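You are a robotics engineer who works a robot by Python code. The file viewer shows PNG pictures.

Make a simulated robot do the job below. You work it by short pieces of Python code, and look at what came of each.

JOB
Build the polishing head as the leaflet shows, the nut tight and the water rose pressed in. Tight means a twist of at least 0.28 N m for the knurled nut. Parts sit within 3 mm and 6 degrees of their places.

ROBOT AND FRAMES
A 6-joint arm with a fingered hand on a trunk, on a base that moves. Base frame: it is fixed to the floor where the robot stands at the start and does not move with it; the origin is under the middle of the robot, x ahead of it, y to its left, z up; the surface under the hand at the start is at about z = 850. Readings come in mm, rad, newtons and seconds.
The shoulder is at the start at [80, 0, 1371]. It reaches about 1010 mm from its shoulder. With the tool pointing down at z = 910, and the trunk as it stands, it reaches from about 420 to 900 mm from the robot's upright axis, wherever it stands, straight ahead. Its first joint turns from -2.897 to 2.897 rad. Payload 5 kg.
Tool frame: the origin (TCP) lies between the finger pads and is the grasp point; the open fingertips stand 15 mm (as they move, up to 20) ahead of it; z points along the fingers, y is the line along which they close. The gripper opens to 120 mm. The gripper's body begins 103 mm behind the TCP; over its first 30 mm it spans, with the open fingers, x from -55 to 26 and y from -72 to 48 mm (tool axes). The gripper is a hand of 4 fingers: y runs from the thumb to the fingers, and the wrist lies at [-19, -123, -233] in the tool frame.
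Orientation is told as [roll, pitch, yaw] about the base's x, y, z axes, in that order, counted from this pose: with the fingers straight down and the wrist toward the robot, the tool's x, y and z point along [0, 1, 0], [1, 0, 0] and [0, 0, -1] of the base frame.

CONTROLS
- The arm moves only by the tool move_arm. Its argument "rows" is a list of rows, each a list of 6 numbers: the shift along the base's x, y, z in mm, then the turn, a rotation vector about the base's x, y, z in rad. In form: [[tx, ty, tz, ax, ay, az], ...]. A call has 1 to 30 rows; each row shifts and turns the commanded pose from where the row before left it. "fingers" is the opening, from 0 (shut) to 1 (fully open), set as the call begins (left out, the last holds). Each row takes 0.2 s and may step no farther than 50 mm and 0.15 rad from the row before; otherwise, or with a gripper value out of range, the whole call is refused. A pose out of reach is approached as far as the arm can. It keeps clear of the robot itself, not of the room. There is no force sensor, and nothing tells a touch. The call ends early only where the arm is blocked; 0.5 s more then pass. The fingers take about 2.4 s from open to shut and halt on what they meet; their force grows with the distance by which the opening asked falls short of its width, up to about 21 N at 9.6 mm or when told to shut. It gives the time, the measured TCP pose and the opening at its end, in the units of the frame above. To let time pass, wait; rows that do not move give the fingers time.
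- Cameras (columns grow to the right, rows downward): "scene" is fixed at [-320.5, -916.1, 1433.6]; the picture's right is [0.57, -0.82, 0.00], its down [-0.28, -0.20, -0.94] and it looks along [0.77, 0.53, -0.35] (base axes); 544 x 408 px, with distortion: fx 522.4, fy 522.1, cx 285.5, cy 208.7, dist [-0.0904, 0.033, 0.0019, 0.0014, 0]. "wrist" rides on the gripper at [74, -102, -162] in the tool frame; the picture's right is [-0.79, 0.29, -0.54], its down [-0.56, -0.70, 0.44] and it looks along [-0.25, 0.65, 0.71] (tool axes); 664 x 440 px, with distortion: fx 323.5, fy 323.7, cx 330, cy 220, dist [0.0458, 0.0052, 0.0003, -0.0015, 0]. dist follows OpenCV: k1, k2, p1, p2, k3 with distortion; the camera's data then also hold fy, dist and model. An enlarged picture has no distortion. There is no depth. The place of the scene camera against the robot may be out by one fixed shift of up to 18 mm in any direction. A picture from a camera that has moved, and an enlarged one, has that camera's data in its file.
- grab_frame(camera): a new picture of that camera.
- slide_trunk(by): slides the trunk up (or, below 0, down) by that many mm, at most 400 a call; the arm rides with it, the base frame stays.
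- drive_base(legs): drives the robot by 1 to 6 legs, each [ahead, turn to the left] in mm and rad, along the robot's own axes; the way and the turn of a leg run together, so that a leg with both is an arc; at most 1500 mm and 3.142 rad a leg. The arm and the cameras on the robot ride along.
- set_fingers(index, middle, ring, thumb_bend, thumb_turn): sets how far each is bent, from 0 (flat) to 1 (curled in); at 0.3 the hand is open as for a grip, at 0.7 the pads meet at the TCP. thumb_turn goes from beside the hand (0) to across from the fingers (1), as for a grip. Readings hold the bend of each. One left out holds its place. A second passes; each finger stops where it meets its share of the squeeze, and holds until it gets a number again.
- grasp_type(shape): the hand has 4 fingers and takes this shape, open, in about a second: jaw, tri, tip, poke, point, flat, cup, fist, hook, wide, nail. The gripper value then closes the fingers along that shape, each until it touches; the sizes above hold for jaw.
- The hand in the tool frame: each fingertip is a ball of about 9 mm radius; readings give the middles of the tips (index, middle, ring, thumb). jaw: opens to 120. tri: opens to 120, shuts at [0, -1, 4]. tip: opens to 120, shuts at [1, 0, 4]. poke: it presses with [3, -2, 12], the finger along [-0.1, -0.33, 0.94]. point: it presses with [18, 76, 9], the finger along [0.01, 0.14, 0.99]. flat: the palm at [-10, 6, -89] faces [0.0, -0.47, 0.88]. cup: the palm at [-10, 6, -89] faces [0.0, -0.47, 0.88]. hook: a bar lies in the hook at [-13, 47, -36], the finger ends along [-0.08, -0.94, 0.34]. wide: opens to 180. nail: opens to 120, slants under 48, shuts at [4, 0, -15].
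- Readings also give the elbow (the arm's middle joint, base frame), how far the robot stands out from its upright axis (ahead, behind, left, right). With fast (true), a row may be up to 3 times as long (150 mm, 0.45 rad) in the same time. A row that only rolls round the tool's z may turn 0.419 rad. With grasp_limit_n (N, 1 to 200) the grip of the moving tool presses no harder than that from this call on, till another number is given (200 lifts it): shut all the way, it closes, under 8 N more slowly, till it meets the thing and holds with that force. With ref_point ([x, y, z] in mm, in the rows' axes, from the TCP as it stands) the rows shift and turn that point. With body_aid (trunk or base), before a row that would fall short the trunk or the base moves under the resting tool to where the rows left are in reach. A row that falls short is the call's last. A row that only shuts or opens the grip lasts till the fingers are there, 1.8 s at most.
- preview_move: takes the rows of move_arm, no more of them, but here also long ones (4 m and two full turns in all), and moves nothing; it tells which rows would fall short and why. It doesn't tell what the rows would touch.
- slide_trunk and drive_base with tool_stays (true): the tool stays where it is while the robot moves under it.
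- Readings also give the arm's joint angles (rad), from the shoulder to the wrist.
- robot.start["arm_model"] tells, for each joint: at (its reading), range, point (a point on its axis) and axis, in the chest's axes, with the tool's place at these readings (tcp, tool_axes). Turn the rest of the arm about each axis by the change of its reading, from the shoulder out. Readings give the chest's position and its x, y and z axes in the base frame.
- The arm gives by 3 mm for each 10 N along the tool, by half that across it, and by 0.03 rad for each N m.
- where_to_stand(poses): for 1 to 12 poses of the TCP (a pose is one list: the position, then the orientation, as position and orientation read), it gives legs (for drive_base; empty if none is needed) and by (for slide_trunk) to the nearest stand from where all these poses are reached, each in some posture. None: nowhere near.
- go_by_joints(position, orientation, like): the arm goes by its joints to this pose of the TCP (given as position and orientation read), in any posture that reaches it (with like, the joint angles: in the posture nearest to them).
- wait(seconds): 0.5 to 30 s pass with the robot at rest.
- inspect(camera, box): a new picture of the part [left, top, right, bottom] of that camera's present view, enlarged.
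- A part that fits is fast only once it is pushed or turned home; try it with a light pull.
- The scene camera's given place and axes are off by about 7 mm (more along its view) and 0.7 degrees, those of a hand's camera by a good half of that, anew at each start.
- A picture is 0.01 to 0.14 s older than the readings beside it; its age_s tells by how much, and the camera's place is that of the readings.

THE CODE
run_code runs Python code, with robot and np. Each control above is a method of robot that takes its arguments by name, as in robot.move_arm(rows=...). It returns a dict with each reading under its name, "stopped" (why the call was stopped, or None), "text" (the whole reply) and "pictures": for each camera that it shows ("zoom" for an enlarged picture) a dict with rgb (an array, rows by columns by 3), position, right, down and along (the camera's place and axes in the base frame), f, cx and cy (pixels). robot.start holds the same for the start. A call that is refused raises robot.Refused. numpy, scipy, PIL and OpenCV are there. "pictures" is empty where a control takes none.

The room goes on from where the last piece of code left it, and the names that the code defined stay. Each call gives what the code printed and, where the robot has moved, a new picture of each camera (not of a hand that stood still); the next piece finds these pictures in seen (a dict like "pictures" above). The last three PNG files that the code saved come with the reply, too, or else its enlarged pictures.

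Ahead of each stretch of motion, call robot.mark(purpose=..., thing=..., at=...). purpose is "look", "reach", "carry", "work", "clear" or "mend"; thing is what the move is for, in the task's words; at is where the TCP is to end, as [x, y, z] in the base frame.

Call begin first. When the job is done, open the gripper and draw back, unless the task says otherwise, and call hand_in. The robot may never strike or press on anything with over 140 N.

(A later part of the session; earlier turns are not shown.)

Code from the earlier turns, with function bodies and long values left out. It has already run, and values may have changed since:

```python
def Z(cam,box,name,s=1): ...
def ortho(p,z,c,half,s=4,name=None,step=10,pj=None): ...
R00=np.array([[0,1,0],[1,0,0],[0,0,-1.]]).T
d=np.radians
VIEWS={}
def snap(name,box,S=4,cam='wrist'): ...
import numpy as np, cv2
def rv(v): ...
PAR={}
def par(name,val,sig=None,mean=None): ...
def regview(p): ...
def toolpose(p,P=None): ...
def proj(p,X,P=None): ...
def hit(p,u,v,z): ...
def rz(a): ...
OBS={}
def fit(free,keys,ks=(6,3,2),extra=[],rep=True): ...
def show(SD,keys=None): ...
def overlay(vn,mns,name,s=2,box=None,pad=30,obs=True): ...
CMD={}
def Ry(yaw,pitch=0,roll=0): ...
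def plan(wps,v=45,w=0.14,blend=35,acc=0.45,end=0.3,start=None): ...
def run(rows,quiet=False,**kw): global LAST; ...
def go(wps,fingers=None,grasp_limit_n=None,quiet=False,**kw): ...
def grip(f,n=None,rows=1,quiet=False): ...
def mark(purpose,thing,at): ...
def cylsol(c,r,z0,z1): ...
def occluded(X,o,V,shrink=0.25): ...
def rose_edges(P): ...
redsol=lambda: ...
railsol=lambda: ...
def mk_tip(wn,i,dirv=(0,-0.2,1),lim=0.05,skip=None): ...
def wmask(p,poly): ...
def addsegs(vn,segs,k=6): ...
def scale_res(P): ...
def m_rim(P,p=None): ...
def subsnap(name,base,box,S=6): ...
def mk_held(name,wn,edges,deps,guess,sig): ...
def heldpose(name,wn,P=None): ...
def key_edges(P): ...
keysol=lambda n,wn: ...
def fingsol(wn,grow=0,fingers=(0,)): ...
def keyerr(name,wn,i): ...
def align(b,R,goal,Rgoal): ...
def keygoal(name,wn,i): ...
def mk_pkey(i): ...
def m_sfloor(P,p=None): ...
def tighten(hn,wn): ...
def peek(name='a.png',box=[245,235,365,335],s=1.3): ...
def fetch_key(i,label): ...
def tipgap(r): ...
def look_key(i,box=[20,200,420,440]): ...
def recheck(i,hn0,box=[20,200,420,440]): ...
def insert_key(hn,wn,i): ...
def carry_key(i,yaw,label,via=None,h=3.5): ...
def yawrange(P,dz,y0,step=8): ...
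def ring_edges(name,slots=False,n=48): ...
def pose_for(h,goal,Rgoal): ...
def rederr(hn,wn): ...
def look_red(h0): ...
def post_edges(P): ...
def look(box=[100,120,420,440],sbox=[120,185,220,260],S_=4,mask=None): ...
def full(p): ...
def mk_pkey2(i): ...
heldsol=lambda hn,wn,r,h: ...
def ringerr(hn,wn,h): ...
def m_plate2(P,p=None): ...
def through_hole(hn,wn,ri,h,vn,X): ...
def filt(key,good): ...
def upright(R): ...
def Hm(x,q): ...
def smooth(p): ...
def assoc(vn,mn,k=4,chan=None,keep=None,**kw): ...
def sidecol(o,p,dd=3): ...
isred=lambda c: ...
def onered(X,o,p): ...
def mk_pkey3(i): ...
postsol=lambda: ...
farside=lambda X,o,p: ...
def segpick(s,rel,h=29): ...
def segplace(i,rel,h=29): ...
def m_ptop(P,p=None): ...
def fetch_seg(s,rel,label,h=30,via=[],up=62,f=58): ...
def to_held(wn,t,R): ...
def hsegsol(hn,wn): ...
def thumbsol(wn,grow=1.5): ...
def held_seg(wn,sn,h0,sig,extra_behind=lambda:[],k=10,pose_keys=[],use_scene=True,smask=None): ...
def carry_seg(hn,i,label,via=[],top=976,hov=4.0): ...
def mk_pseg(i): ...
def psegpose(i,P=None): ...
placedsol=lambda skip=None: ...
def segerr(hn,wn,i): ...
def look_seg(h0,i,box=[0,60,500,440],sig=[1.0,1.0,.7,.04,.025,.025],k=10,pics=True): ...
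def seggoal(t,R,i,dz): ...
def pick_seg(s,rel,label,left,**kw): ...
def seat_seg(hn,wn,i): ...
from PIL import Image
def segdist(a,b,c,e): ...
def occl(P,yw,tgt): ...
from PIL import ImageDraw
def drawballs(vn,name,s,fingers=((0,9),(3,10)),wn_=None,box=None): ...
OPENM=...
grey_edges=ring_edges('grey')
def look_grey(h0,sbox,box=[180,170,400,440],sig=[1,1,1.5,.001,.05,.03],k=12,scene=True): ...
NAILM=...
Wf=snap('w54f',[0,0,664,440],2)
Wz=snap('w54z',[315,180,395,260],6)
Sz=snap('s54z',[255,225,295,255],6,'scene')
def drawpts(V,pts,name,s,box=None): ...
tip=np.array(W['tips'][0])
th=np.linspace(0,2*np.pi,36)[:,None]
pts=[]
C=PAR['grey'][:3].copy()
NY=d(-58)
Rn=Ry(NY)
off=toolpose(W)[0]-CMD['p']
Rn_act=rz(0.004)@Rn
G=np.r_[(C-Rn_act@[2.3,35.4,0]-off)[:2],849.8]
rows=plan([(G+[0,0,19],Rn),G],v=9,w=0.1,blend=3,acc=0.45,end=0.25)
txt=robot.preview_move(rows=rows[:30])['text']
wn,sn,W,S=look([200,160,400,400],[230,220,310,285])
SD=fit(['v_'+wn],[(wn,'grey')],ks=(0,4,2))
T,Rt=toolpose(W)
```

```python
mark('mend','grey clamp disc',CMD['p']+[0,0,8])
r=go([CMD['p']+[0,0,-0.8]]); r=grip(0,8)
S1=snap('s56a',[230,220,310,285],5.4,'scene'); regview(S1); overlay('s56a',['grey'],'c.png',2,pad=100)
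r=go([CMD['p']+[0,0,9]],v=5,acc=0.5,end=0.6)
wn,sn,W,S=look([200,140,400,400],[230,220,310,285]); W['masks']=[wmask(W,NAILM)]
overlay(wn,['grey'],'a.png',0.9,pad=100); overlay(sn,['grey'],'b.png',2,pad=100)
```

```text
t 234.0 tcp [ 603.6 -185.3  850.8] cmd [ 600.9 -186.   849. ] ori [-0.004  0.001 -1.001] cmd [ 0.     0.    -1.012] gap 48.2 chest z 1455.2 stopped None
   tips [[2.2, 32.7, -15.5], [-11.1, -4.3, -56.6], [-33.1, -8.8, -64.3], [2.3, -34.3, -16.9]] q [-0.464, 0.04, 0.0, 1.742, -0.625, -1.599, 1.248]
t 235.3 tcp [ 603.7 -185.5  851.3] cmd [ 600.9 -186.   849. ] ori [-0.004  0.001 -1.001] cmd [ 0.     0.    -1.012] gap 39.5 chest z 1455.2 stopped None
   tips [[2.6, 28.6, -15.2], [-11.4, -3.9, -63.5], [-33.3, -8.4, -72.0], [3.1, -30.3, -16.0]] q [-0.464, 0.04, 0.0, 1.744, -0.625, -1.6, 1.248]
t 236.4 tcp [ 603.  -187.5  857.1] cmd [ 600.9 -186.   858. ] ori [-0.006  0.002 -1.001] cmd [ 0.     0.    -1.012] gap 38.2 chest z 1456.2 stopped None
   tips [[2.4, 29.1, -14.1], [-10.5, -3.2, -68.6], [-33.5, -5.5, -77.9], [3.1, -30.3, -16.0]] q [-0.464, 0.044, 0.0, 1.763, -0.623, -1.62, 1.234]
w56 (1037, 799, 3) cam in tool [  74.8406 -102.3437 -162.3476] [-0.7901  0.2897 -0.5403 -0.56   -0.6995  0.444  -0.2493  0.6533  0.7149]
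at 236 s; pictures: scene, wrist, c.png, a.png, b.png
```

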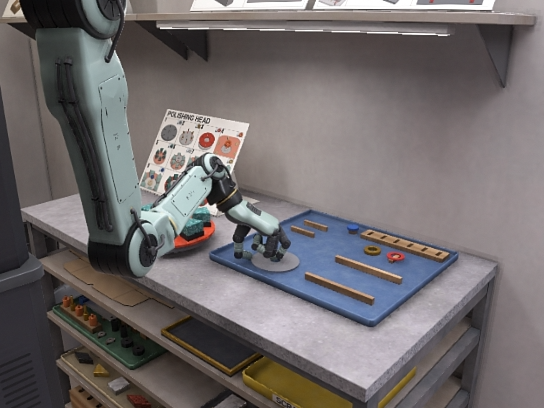

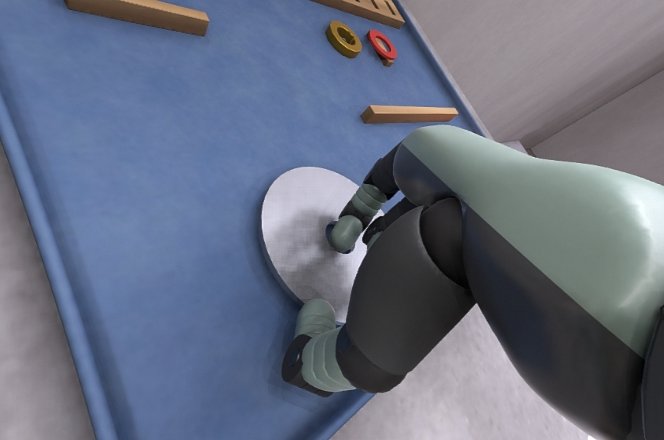

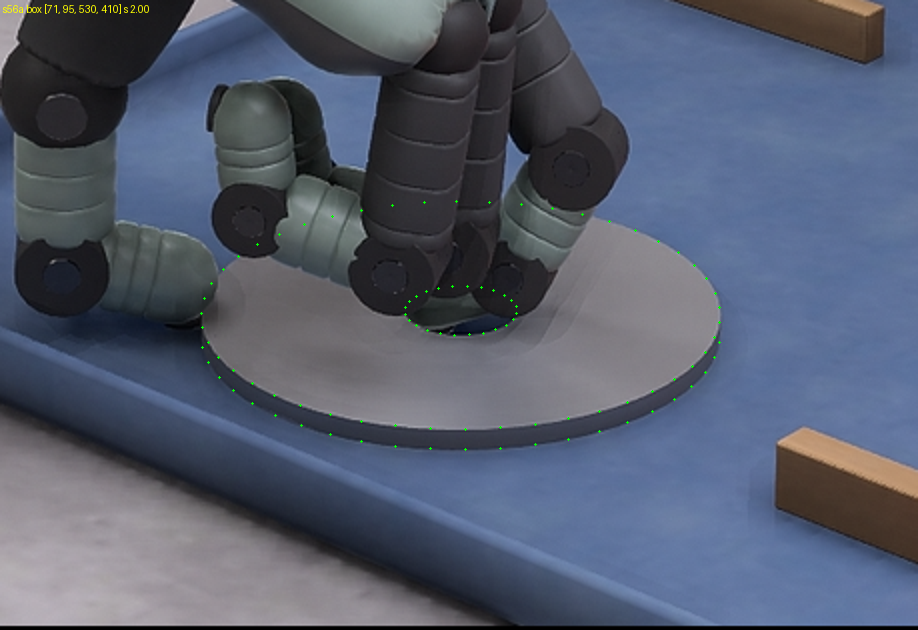

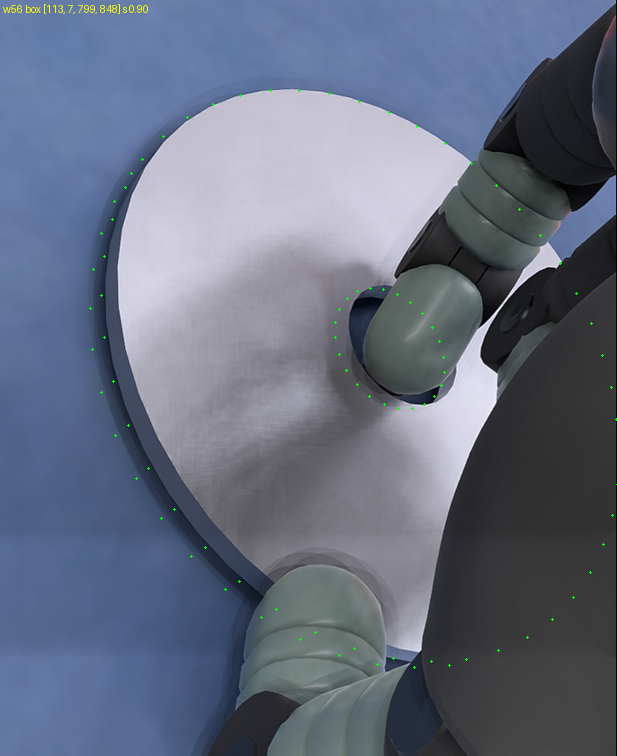

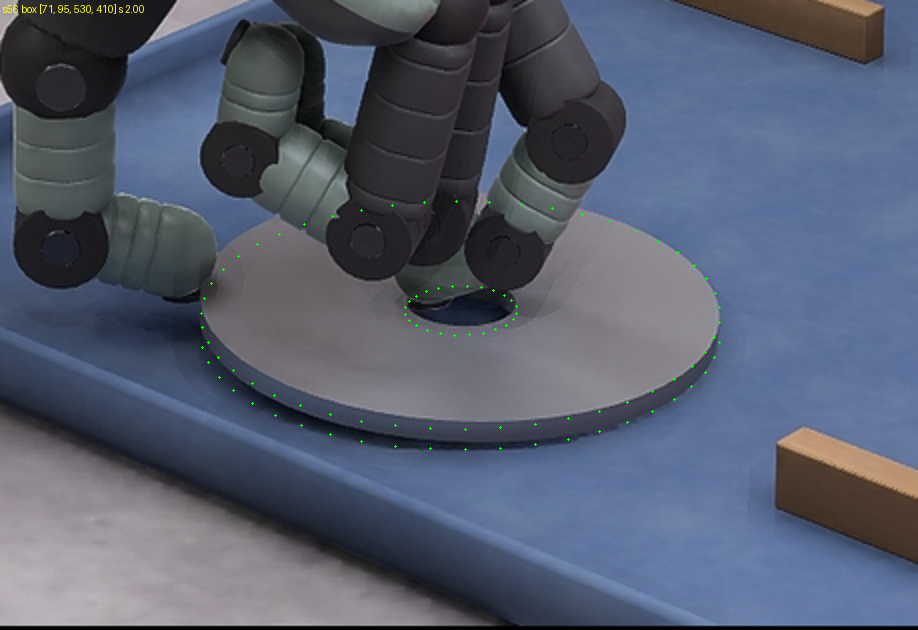

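```python
z0=849.0; mark('mend','grey clamp disc',np.r_[CMD['p'][:2],z0])
r=go([np.r_[CMD['p'][:2],853.5]],v=4)
r=go([np.r_[CMD['p'][:2],853.0],np.r_[CMD['p'][:2],z0]],fingers=44/120,v=1.6,blend=0.2,acc=0.5,end=0.6)
r=grip(0,200)
S1=snap('s57a',[230,220,310,285],5.4,'scene'); regview(S1); overlay('s57a',['grey'],'c.png',2,pad=100)
r=go([CMD['p']+[0,0,8]],v=4,acc=0.5,end=0.6)
wn,sn,W,S=look([200,140,400,400],[230,220,310,285]); W['masks']=[wmask(W,NAILM)]
overlay(wn,['grey'],'a.png',0.9,pad=100); overlay(sn,['grey'],'b.png',2,pad=100)
```

```text
t 237.4 tcp [ 603.3 -186.7  854.9] cmd [ 600.9 -186.   853.5] ori [-0.006  0.001 -1.001] cmd [ 0.     0.    -1.012] gap 38.0 chest z 1456.2 stopped None
   tips [[3.4, 27.4, -13.7], [-10.5, -3.2, -68.6], [-33.5, -5.5, -77.9], [3.1, -30.3, -16.0]] q [-0.464, 0.042, 0.0, 1.752, -0.627, -1.611, 1.241]
t 239.3 tcp [ 603.  -185.9  851.6] cmd [ 600.9 -186.   849. ] ori [-0.004 -0.001 -1.001] cmd [ 0.     0.    -1.012] gap 42.9 chest z 1455.2 stopped None
   tips [[3.2, 30.7, -14.7], [-11.1, -5.5, -56.3], [-32.7, -8.2, -65.9], [3.0, -32.0, -16.0]] q [-0.466, 0.04, 0.0, 1.742, -0.627, -1.6, 1.251]
t 240.4 tcp [ 603.2 -185.7  851.6] cmd [ 600.9 -186.   849. ] ori [-0.004  0.002 -0.999] cmd [ 0.     0.    -1.012] gap 39.8 chest z 1455.2 stopped None
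   tips [[2.8, 29.6, -15.5], [-10.9, -4.0, -61.9], [-33.5, -8.5, -72.5], [2.7, -30.3, -16.1]] q [-0.464, 0.04, 0.0, 1.742, -0.623, -1.6, 1.248]
t 241.5 tcp [ 603.6 -185.8  857.1] cmd [ 600.9 -186.   857. ] ori [-0.005  0.004 -0.999] cmd [ 0.     0.    -1.012] gap 38.4 chest z 1456.0 stopped None
   tips [[3.2, 28.4, -14.3], [-11.5, -2.0, -70.0], [-32.9, -4.5, -77.6], [3.0, -29.0, -16.0]] q [-0.463, 0.045, 0.0, 1.758, -0.621, -1.618, 1.234]
w57 (1037, 799, 3) cam in tool [  73.9486 -101.6605 -161.4664] [-0.7885  0.2881 -0.5434 -0.56   -0.7016  0.4406 -0.2543  0.6517  0.7146]
at 241 s; pictures: scene, wrist, c.png, a.png, b.png
```

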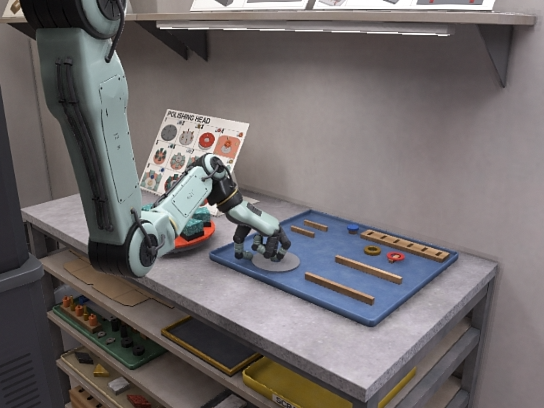

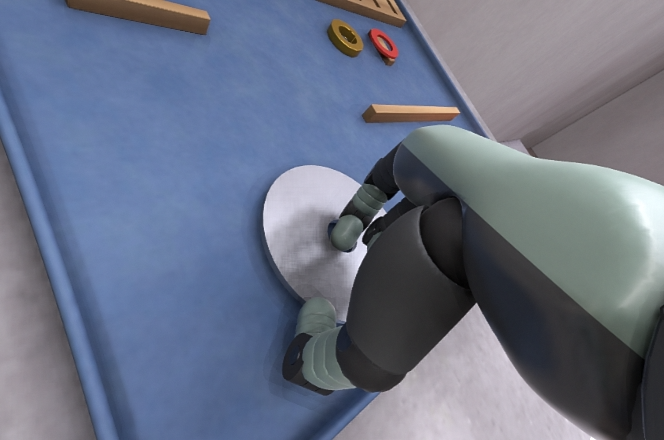

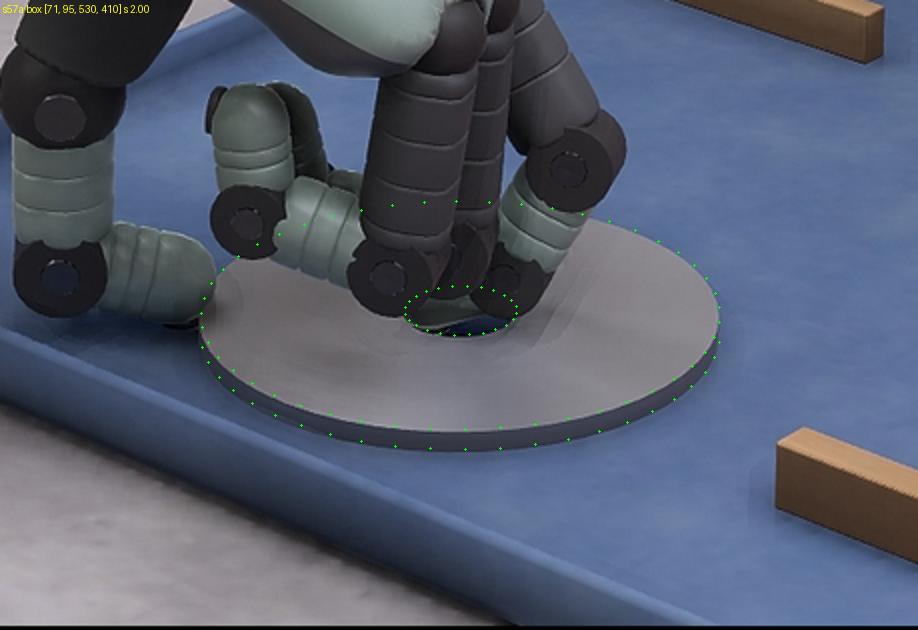

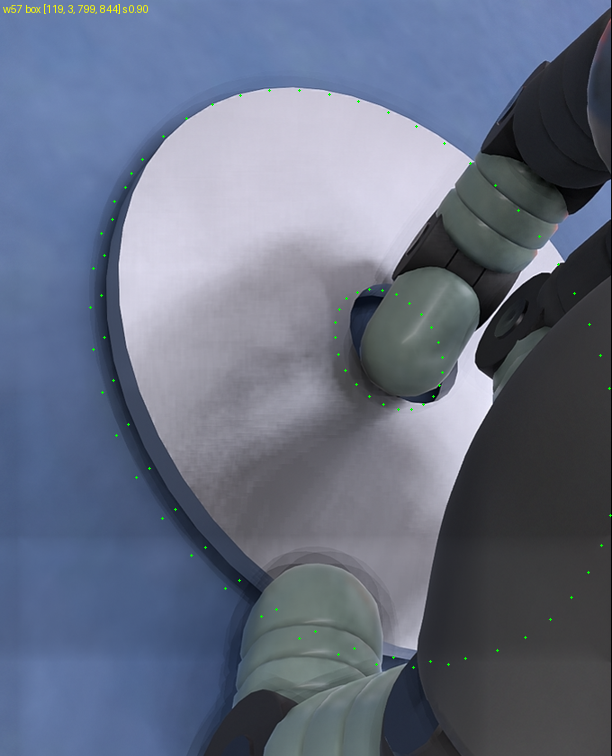

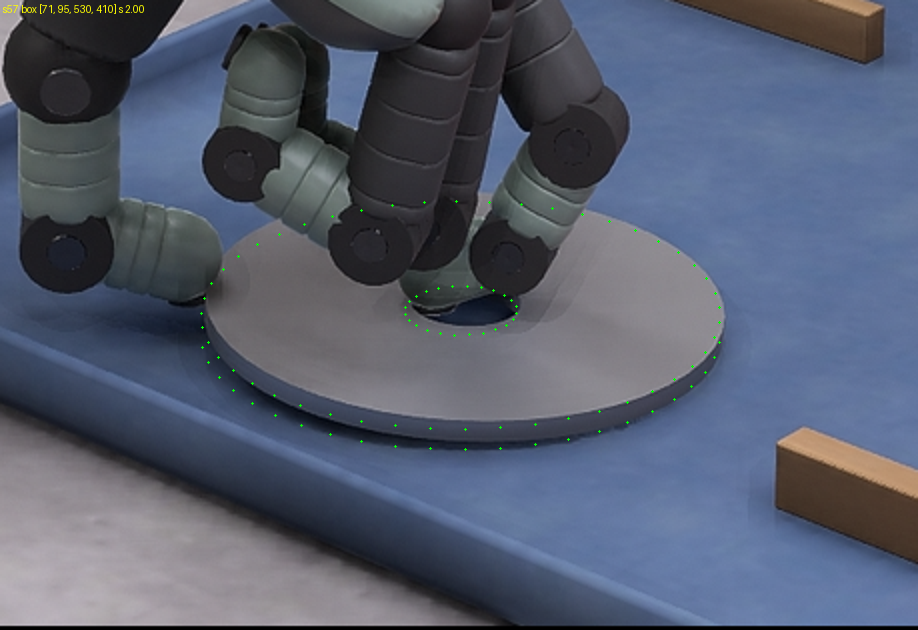

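```python
def fit_grey(wn,sn,guess,sig=[2,2,3,.001,.08,.08],ksc=7,pics=True,mask=NAILM):
    W=VIEWS[wn]; W['masks']=[wmask(W,mask)]; hn='hg'+wn; mk_held(hn,wn,grey_edges,['grey_d'],guess,sig); ks=[(wn,hn)]
    assoc(wn,hn,k=10,sil=True,sig=0.8,solids=lambda:fingsol(wn,2,(0,1)))
    if assoc(sn,hn,k=ksc,sig=0.6,solids=lambda:fingsol(wn,4,(0,1,2))+placedsol()): ks.append((sn,hn))
    SD=fit([hn],ks,ks=(0,5,3),rep=False); SD=fit([hn,'v_'+wn],ks,ks=(0,2)); show(SD)
    t,R=heldpose(hn,wn); T,Rt=toolpose(W); print('centre',t,'tilt deg',np.degrees(R[:2,2]),'T-cmd',T-CMD['p'])
    print('balls in disc frame',[np.round(R.T@(T+Rt@W['tips'][j]-t),1).tolist() for j in (0,3)])
    if pics: overlay(wn,[hn],'a.png',0.9,pad=60); overlay(sn,[hn],'b.png',2,pad=100)
    return hn,t,R
U=Rn@R00.T
for w_,s_ in (('w56','s56'),('w57','s57')):
    h0=to_held(w_,PAR['grey'][:3]+[0,0,2.4],U@rv([0,0.04,0])); hn,t,R=fit_grey(w_,s_,h0)
print('start: balls',[np.round(U.T@(toolpose(VIEWS['w55'])[0]+toolpose(VIEWS['w55'])[1]@VIEWS['w55']['tips'][j]-PAR['grey'][:3]),1).tolist() for j in (0,3)])
Z('scene',[235,240,285,278],'c.png',2)
```

```text
('w56', 'hgw56') 39 med 0.10; ('s56', 'hgw56') 67 med 0.05; 
  hgw56 [34.6262  1.5708  6.5697 -0.0127  0.0072  0.0471] +- [0.162 0.042 0.195 0.001 0.001 0.001]
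  v_w56 [-0.194  0.241 -0.034  0.     0.     0.   ] +- [0.417 0.347 0.298 0.    0.    0.   ]
centre [ 623.4659 -215.0744  863.6676] tilt deg [ 1.2955 -2.469 ] T-cmd [ 2.4701 -0.7696  0.1522]
balls in disc frame [[-5.9, 0.8, 7.3], [-65.3, 0.8, 6.4]]
('w57', 'hgw57') 36 med 0.09; ('s57', 'hgw57') 67 med 0.08; 
  hgw57 [35.6235  1.2092  7.6069 -0.0117  0.0075  0.0403] +- [0.175 0.042 0.212 0.001 0.001 0.001]
  v_w57 [ 0.2174 -0.8246 -0.5571  0.0001  0.     -0.    ] +- [0.418 0.355 0.306 0.    0.    0.   ]
centre [ 623.9976 -216.1231  863.7227] tilt deg [ 1.3368 -2.2095] T-cmd [ 2.7539 -0.7599 -0.7081]
balls in disc frame [[-7.5, 2.0, 6.4], [-64.9, 1.1, 5.8]]
start: balls [[-2.3, -0.8, 5.1], [-69.3, -1.5, 6.5]]
at 241 s; pictures: a.png, b.png, c.png
```

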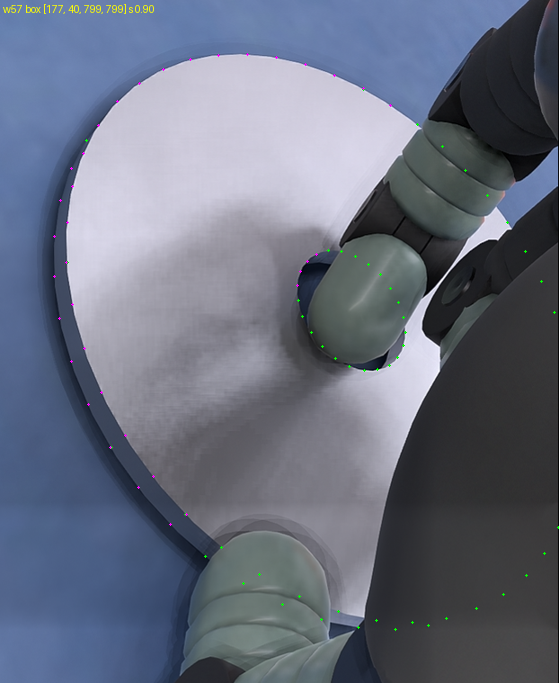

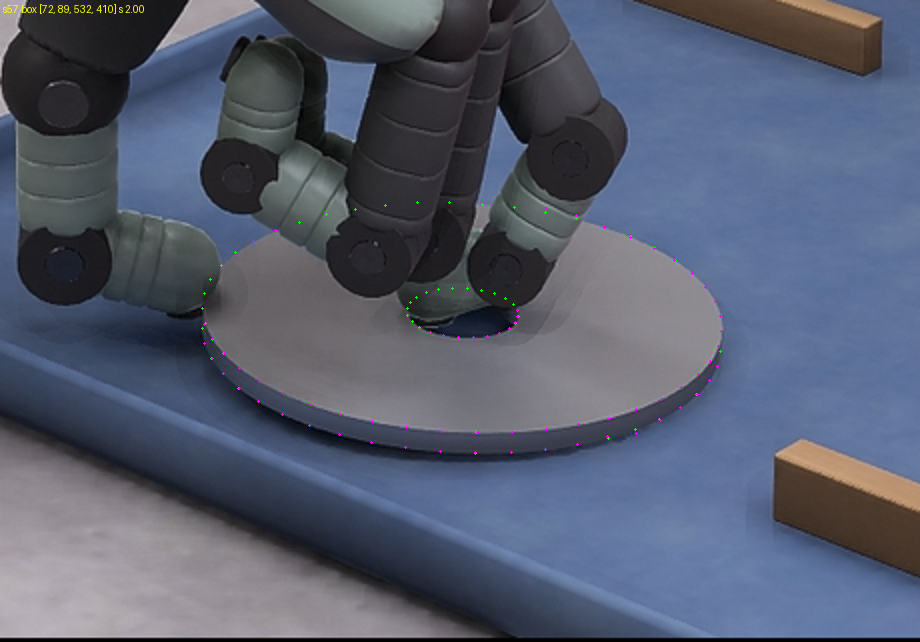

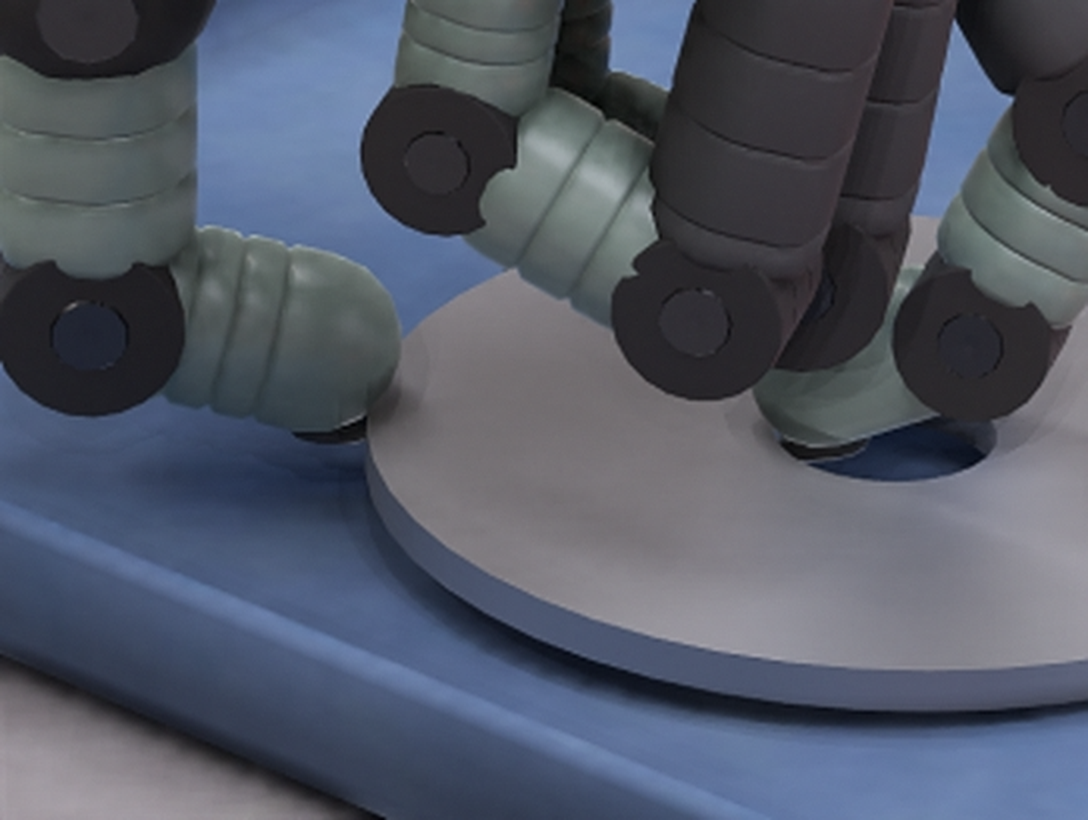

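```python
r=go([CMD['p']+[0,0,3]],v=2,acc=0.5,end=0.6)
wn,sn,W,S=look([200,140,400,400],[230,220,310,285]); hn,t,R=fit_grey(wn,sn,PAR[hn].copy()); print(t[2]-4.92-59*np.hypot(*R[:2,2])-856)
```

```text
t 242.5 tcp [ 603.8 -185.8  859.2] cmd [ 600.9 -186.   860. ] ori [-0.005  0.004 -0.999] cmd [ 0.     0.    -1.012] gap 38.3 chest z 1456.0 stopped None
   tips [[4.5, 28.6, -14.4], [-11.5, -2.0, -70.0], [-32.9, -4.5, -77.6], [3.0, -29.0, -16.0]] q [-0.461, 0.045, 0.0, 1.766, -0.62, -1.625, 1.229]
w58 (1037, 799, 3) cam in tool [  74.5609 -101.5044 -161.5701] [-0.7895  0.2891 -0.5414 -0.5594 -0.702   0.4408 -0.2526  0.6509  0.7159]
('w58', 'hgw58') 37 med 0.06; ('s58', 'hgw58') 68 med 0.07; 
  hgw58 [35.8271  2.2141  7.2837 -0.0117  0.0114  0.0473] +- [0.174 0.041 0.209 0.001 0.001 0.001]
  v_w58 [ 0.4631 -0.5706  0.3434  0.      0.      0.    ] +- [0.418 0.354 0.303 0.    0.    0.   ]
centre [ 625.8078 -215.2272  866.2607] tilt deg [ 1.3033 -2.7862] T-cmd [ 3.6069 -0.2288 -0.8004]
balls in disc frame [[-7.6, 2.3, 6.7], [-65.2, 0.1, 5.6]]
2.1732208856049056
at 243 s; pictures: scene, wrist, a.png, b.png
```

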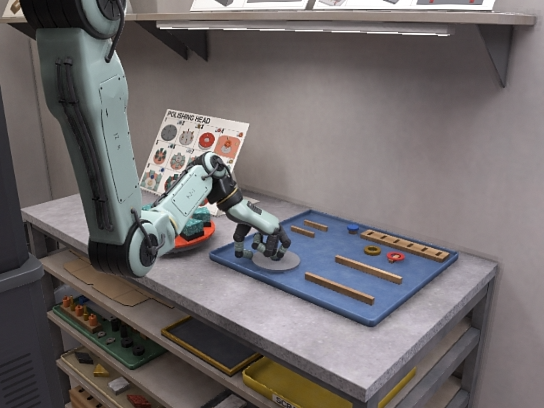

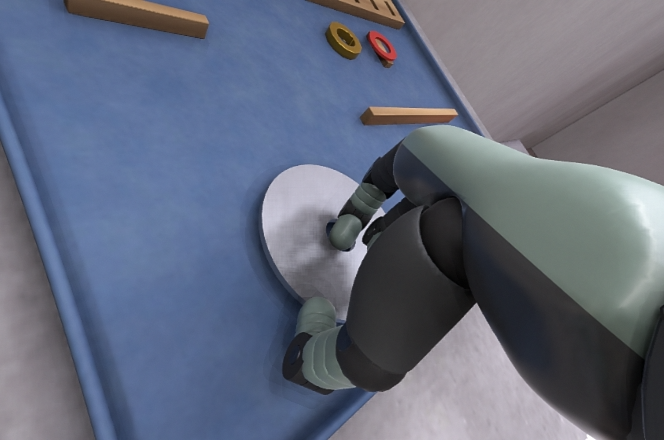

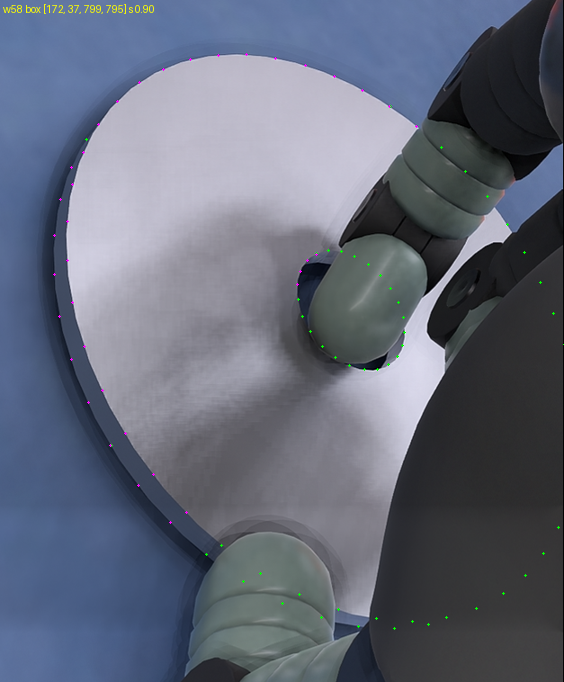

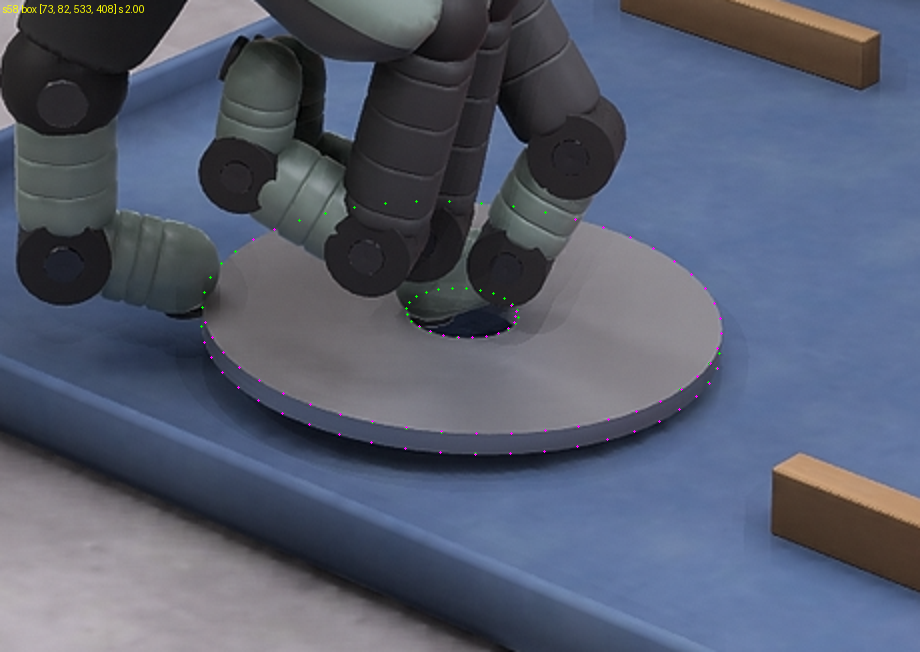

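```python
print(PAR['rails'],PAR['rails_d'])
RC=np.array([843.5,-170.3,869.4+4.92])
g,Rg=align(t,R,RC+[0,0,3.0],upright(R)); p0=CMD['p'].copy()
rows=plan([p0+(g-p0)*[0.25,0.25,0.45],(p0+(g-p0)*[0.58,0.58,1.0]+[0,0,1.5],Rg),g],v=26,acc=0.2,end=0.15,blend=25,w=0.02)
txt=robot.preview_move(rows=rows[:30])['text']; print(len(rows),txt); assert txt.startswith('every')
mark('mend','grey clamp disc',g); r=run(rows)
wn,sn,W,S=look([200,140,400,400],[280,200,355,256]); hn,t,R=fit_grey(wn,sn,PAR[hn].copy()); print(t-RC)
```

```text
[ 843.6496 -170.315   869.4646   -0.086 ] [79.6903  7.8074 14.0077 60.02  ]
14 every row is in reach
fingertips at the last pose, as now bent (base frame): [[840.0, -163.0, 885.0], [809.0, -142.0, 939.0], [789.0, -151.0, 948.0], [808.0, -115.0, 884.0]]
t 245.8 tcp [ 822.6 -142.8  869.3] cmd [ 818.8 -141.5  869.1] ori [-0.011 -0.051 -1.002] cmd [-0.006 -0.053 -1.012] gap 38.1 chest z 1456.0 stopped None
   tips [[4.5, 28.6, -14.4], [-11.5, -2.0, -70.0], [-32.9, -4.5, -77.6], [4.1, -28.5, -16.4]] q [-0.438, 0.658, 0.0, 0.848, -0.689, -1.36, 1.4]
w59 (1037, 799, 3) cam in tool [  73.7037 -102.9265 -162.2774] [-0.789   0.287  -0.5432 -0.5596 -0.7006  0.4427 -0.2535  0.6533  0.7134]
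('w59', 'hgw59') 36 med 0.14; ('s59', 'hgw59') 71 med 0.11; 
  hgw59 [35.5971  2.1637  6.742  -0.0117  0.0538  0.0562] +- [0.191 0.042 0.229 0.001 0.001 0.001]
  v_w59 [-0.286  -0.0947 -0.8892  0.0001  0.0001 -0.    ] +- [0.462 0.356 0.291 0.    0.    0.   ]
centre [ 842.7189 -171.1637  877.202 ] tilt deg [-1.9397 -1.4895] T-cmd [ 3.1219 -1.2368 -0.4581]
balls in disc frame [[-7.4, 2.6, 7.1], [-64.6, 1.6, 5.9]]
[-0.7811 -0.8637  2.882 ]
at 246 s; pictures: scene, wrist, a.png, b.png
```

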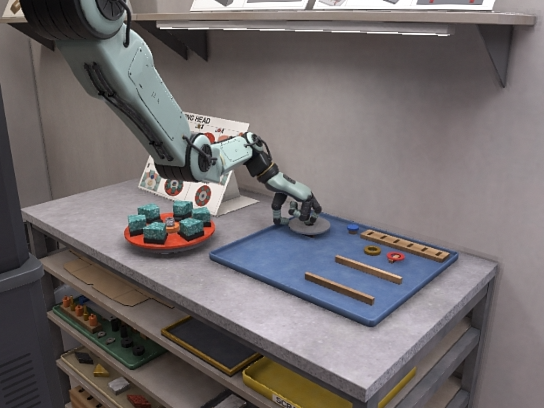

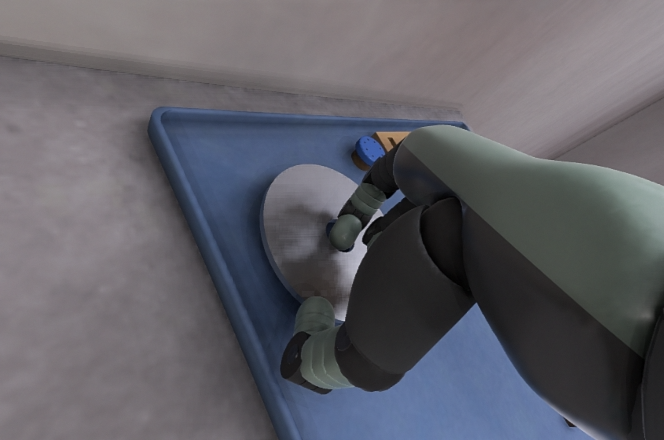

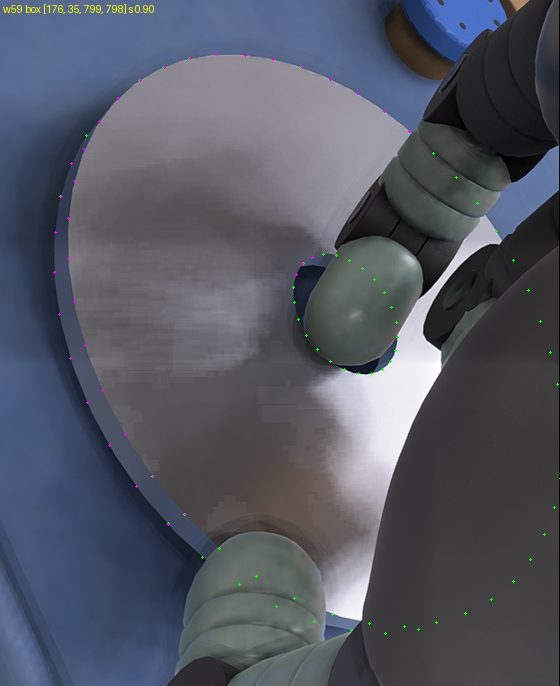

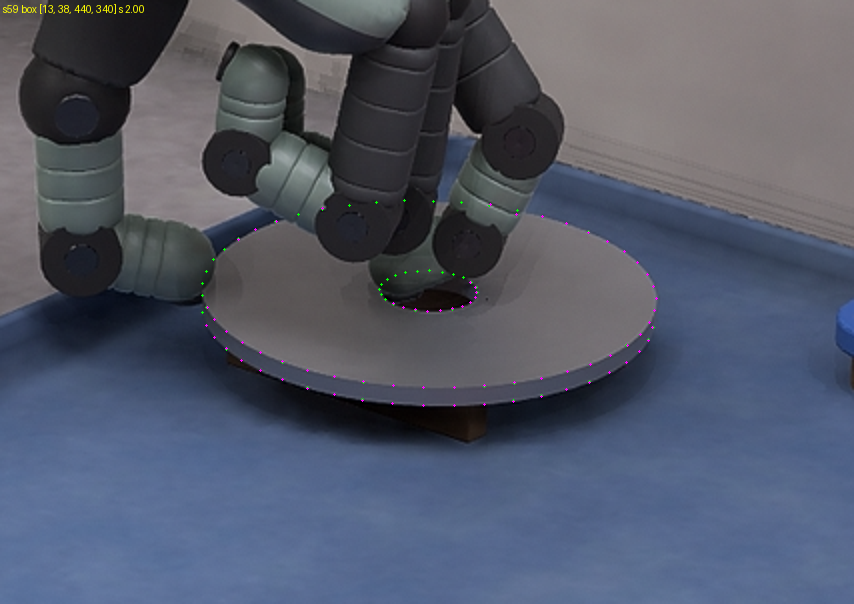

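```python
mark('mend','grey clamp disc',CMD['p']+[0,0,-3.5]); r=go([CMD['p']+[0.4,0.5,-3.5]],v=2.2,acc=0.5,end=0.6)
r=grip(47/120)
Rn=Ry(d(-50)); G=np.r_[RC[:2],0]+[-0.4,-0.4,0]-Rn@[0.15,-0.35,0]-[2.7,-0.4,0]; G[2]=897.
mark('reach','grey clamp disc',G+[0,0,-22.5]); p0=CMD['p'].copy()
r=go([p0+[0,0,10],p0+[4,-5,31]],v=18,blend=5,acc=0.5,end=0.9)
r=go([(G,Rn)],fingers=1.0,v=5,w=0.03,acc=0.9,end=0.5)
wn,sn,W,S=look([180,170,400,440],[275,195,355,256]); W['masks']=[wmask(W,OPENM)]
PAR['grey'][:3]=[843.1,-170.7,874.3]
for k_ in [k for k in OBS if k[1]=='grey']: OBS.pop(k_)
from copy import deepcopy
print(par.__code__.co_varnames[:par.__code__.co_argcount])
overlay(wn,['grey'],'a.png',0.8,pad=200); overlay(sn,['grey'],'b.png',1.8,pad=100)
```

```text
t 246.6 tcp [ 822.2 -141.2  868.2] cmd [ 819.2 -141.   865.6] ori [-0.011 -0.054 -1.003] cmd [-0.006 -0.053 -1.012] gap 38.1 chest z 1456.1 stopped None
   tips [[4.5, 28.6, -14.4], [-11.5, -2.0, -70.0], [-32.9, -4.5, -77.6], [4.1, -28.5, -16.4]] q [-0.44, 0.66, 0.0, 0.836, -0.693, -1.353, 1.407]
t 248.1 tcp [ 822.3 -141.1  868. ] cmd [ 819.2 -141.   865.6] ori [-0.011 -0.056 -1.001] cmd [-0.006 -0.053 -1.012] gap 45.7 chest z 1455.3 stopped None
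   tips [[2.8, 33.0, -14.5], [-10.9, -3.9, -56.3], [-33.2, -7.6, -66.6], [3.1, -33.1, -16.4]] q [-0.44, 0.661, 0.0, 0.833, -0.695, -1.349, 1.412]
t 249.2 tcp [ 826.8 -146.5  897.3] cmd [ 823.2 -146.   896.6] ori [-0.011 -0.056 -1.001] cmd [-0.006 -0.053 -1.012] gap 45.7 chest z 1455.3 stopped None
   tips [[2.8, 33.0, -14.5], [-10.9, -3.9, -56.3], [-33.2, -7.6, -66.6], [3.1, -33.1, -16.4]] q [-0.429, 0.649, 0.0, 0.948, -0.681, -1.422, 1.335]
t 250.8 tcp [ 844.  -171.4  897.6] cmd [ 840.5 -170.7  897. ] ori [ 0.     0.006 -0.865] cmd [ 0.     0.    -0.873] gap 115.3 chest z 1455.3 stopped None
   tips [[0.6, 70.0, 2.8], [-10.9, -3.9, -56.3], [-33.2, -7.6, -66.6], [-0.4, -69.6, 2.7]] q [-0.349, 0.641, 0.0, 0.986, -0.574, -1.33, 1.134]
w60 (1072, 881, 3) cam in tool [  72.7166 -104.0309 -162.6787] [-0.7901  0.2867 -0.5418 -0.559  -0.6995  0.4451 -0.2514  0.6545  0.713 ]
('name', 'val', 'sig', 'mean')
at 251 s; pictures: scene, wrist, a.png, b.png
```

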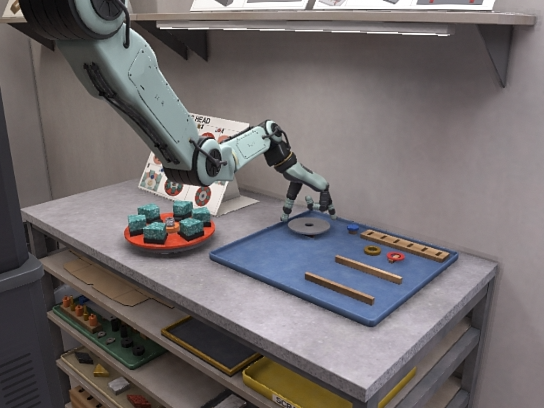

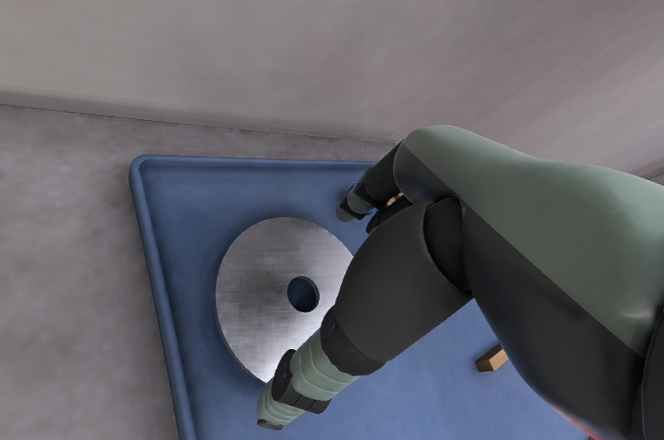

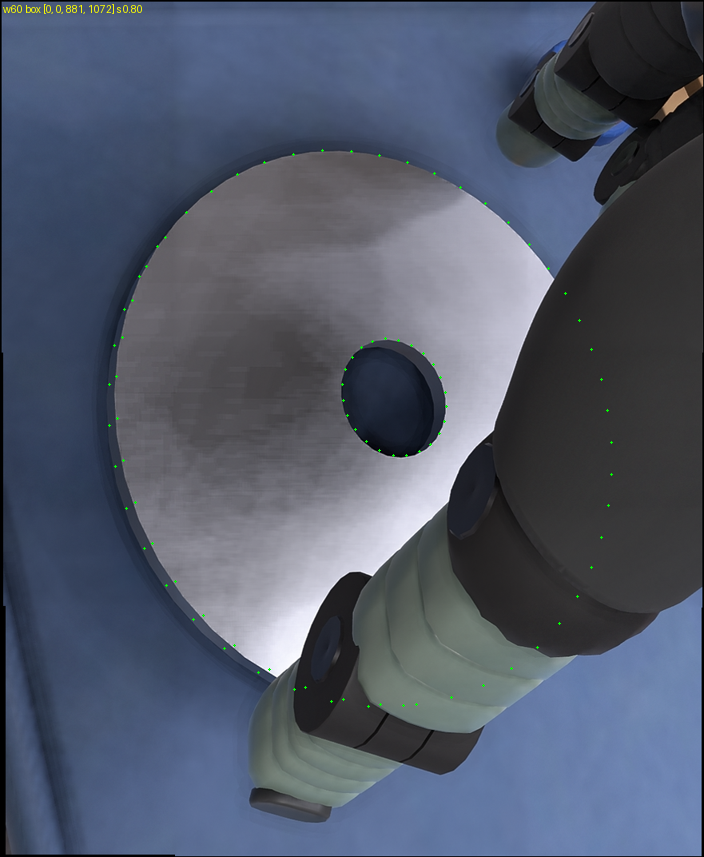

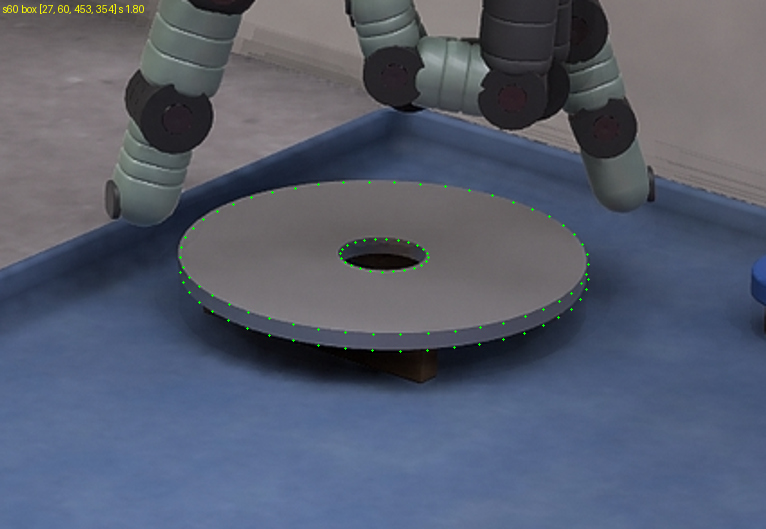

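```python
par('grey',[843.1,-170.7,874.3,0],[3,3,1,.001])
assoc(wn,'grey',k=6,sil=True,sig=0.8); assoc(sn,'grey',k=3,sig=0.6)
SD=fit(['v_'+wn,'grey'],[(wn,'grey'),(sn,'grey')],ks=(0,4,2)); show(SD)
T,Rt=toolpose(W); e=Rt.T@(PAR['grey'][:3]-T); print('T',T,'T-cmd',T-CMD['p'],'disc in tool',e)
W['tips']=np.array([[0.5,68.8,3.4],[-12.1,-4.2,-55.5],[-33,-8,-66],[-0.2,-69.8,2.2]])
drawballs(sn,'a.png',2.6,fingers=((0,8.7),(3,10)),box=[60,120,460,260]); drawballs(wn,'b.png',3,fingers=((0,8.7),(3,10)),box=[590,110,760,250]); drawballs(wn,'c.png',2.5,fingers=((0,8.7),(3,10)),box=[290,830,520,1050])
```

```text
('w60', 'grey') 61 med 0.13; ('s60', 'grey') 94 med 0.11; 
  v_w60 [-0.0908  0.1342  0.3839 -0.0001  0.      0.    ] +- [0.423 0.281 0.229 0.    0.    0.   ]
  grey [ 842.8465 -170.1159  874.8384    0.    ] +- [0.423 0.274 0.208 0.001]
T [ 843.0179 -170.9926  898.4071] T-cmd [ 2.5078 -0.328   1.4071] disc in tool [ 0.3904 -0.7096 23.5717]
at 251 s; pictures: a.png, b.png, c.png
```

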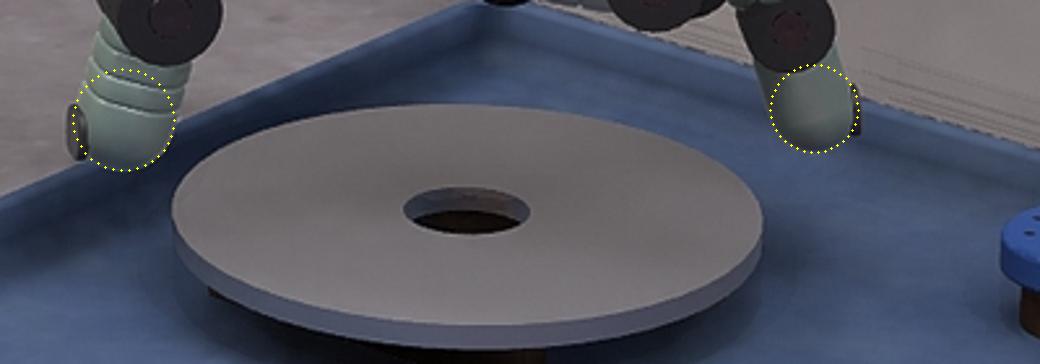

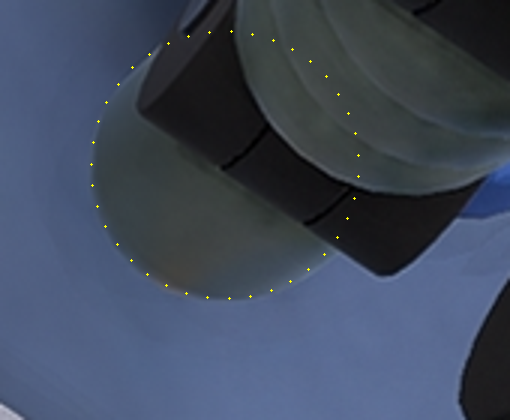

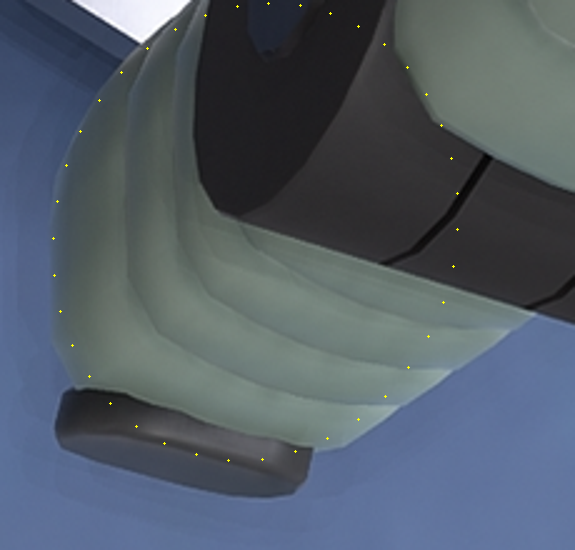

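```python
dl=Rt@np.array([e[0]-0.15,e[1]-0.0,0]); dl[2]=0
g=CMD['p']+dl+[0,0,-(e[2]-0.3)]; print(g)
mark('reach','grey clamp disc',g); r=go([g+[0,0,13],g],v=8,blend=3,acc=0.45,end=0.35)
r=grip(0,200)
wn,sn,W,S=look([180,170,400,440],[275,195,355,256])
hn,t,R=fit_grey(wn,sn,to_held(wn,PAR['grey'][:3].copy(),Rn@R00.T),sig=[2,2,1,.001,.02,.02],mask=OPENM,pics=False); overlay(sn,[hn],'c.png',1.8,pad=100)
bz=[(R.T@(toolpose(W)[0]+toolpose(W)[1]@W['tips'][j]-t))[2] for j in (0,3)]
if max(bz)<-0.5:
    mark('carry','grey clamp disc',[576,103.5,896]); r=go([CMD['p']+[0,0,12]],v=6,acc=0.5,end=0.6)
    wn,sn,W,S=look([180,170,400,440],[275,195,355,256]); hn,t,R=fit_grey(wn,sn,PAR[hn].copy(),mask=OPENM)
```

```text
[ 840.2332 -169.9684  873.7283]
t 252.1 tcp [ 843.3 -169.7  873.8] cmd [ 840.2 -170.   873.7] ori [ 0.     0.004 -0.865] cmd [ 0.     0.    -0.873] gap 115.3 chest z 1455.4 stopped None
   tips [[0.6, 70.0, 2.8], [-10.9, -3.9, -56.3], [-33.2, -7.6, -66.6], [-0.4, -69.6, 2.7]] q [-0.349, 0.649, 0.0, 0.897, -0.588, -1.264, 1.18]
t 252.8 tcp [ 843.2 -171.   875.1] cmd [ 840.2 -170.   873.7] ori [ 0.002 -0.001 -0.864] cmd [ 0.     0.    -0.873] gap 113.9 chest z 1455.4 stopped None
   tips [[-0.3, 66.8, 3.3], [-10.6, -3.8, -57.7], [-32.8, -8.0, -67.5], [-0.1, -66.1, 3.6]] q [-0.349, 0.648, 0.0, 0.901, -0.588, -1.264, 1.178]
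w61 (1072, 881, 3) cam in tool [  74.6559 -100.7379 -162.3518] [-0.7898  0.2881 -0.5416 -0.5588 -0.7021  0.4414 -0.2531  0.6512  0.7154]
('w61', 'hgw61') 54 med 0.11; ('s61', 'hgw61') 82 med 0.15; 
  hgw61 [ 0.455   0.2635  0.2728 -0.0069 -0.0014 -0.0007] +- [0.073 0.034 0.121 0.001 0.001 0.001]
  v_w61 [-0.3988  0.088  -0.6657  0.     -0.      0.    ] +- [0.464 0.303 0.249 0.    0.    0.   ]
centre [ 843.8325 -171.252   874.7974] tilt deg [-0.0823 -0.0309] T-cmd [ 3.1044 -1.1073  0.7956]
balls in disc frame [[66.3, -0.1, -3.6], [-66.6, -0.8, -3.8]]
t 253.9 tcp [ 843.  -171.3  892.9] cmd [ 840.2 -170.   885.7] ori [ 0.007 -0.008 -0.865] cmd [ 0.     0.    -0.873] gap 89.8 chest z 1456.0 stopped None
   tips [[0.5, 39.9, 9.0], [-11.0, -3.6, -69.6], [-33.4, -5.7, -77.9], [0.1, -32.7, 5.1]] q [-0.351, 0.642, 0.0, 0.956, -0.586, -1.299, 1.155]
w62 (1072, 881, 3) cam in tool [  74.9531 -100.2953 -160.5868] [-0.7905  0.2869 -0.5411 -0.5581 -0.7014  0.4433 -0.2524  0.6525  0.7146]
('w62', 'hgw62') 4 med 1.37; ('s62', 'hgw62') 23 med 0.42; 
  hgw62 [-1.1846  0.3896  1.6775 -0.0069 -0.0252 -0.0553] +- [0.52  0.113 0.428 0.001 0.002 0.007]
  v_w62 [ 0.0343 -0.1975 -0.2959 -0.     -0.      0.    ] +- [0.541 0.552 0.438 0.    0.    0.   ]
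centre [ 843.5003 -170.6269  893.5381] tilt deg [-1.6617  3.3921] T-cmd [ 3.7576 -1.815   6.1391]
balls in disc frame [[40.4, 0.7, -12.9], [-31.8, -0.4, -5.0]]
at 254 s; pictures: scene, wrist, c.png, a.png, b.png
```

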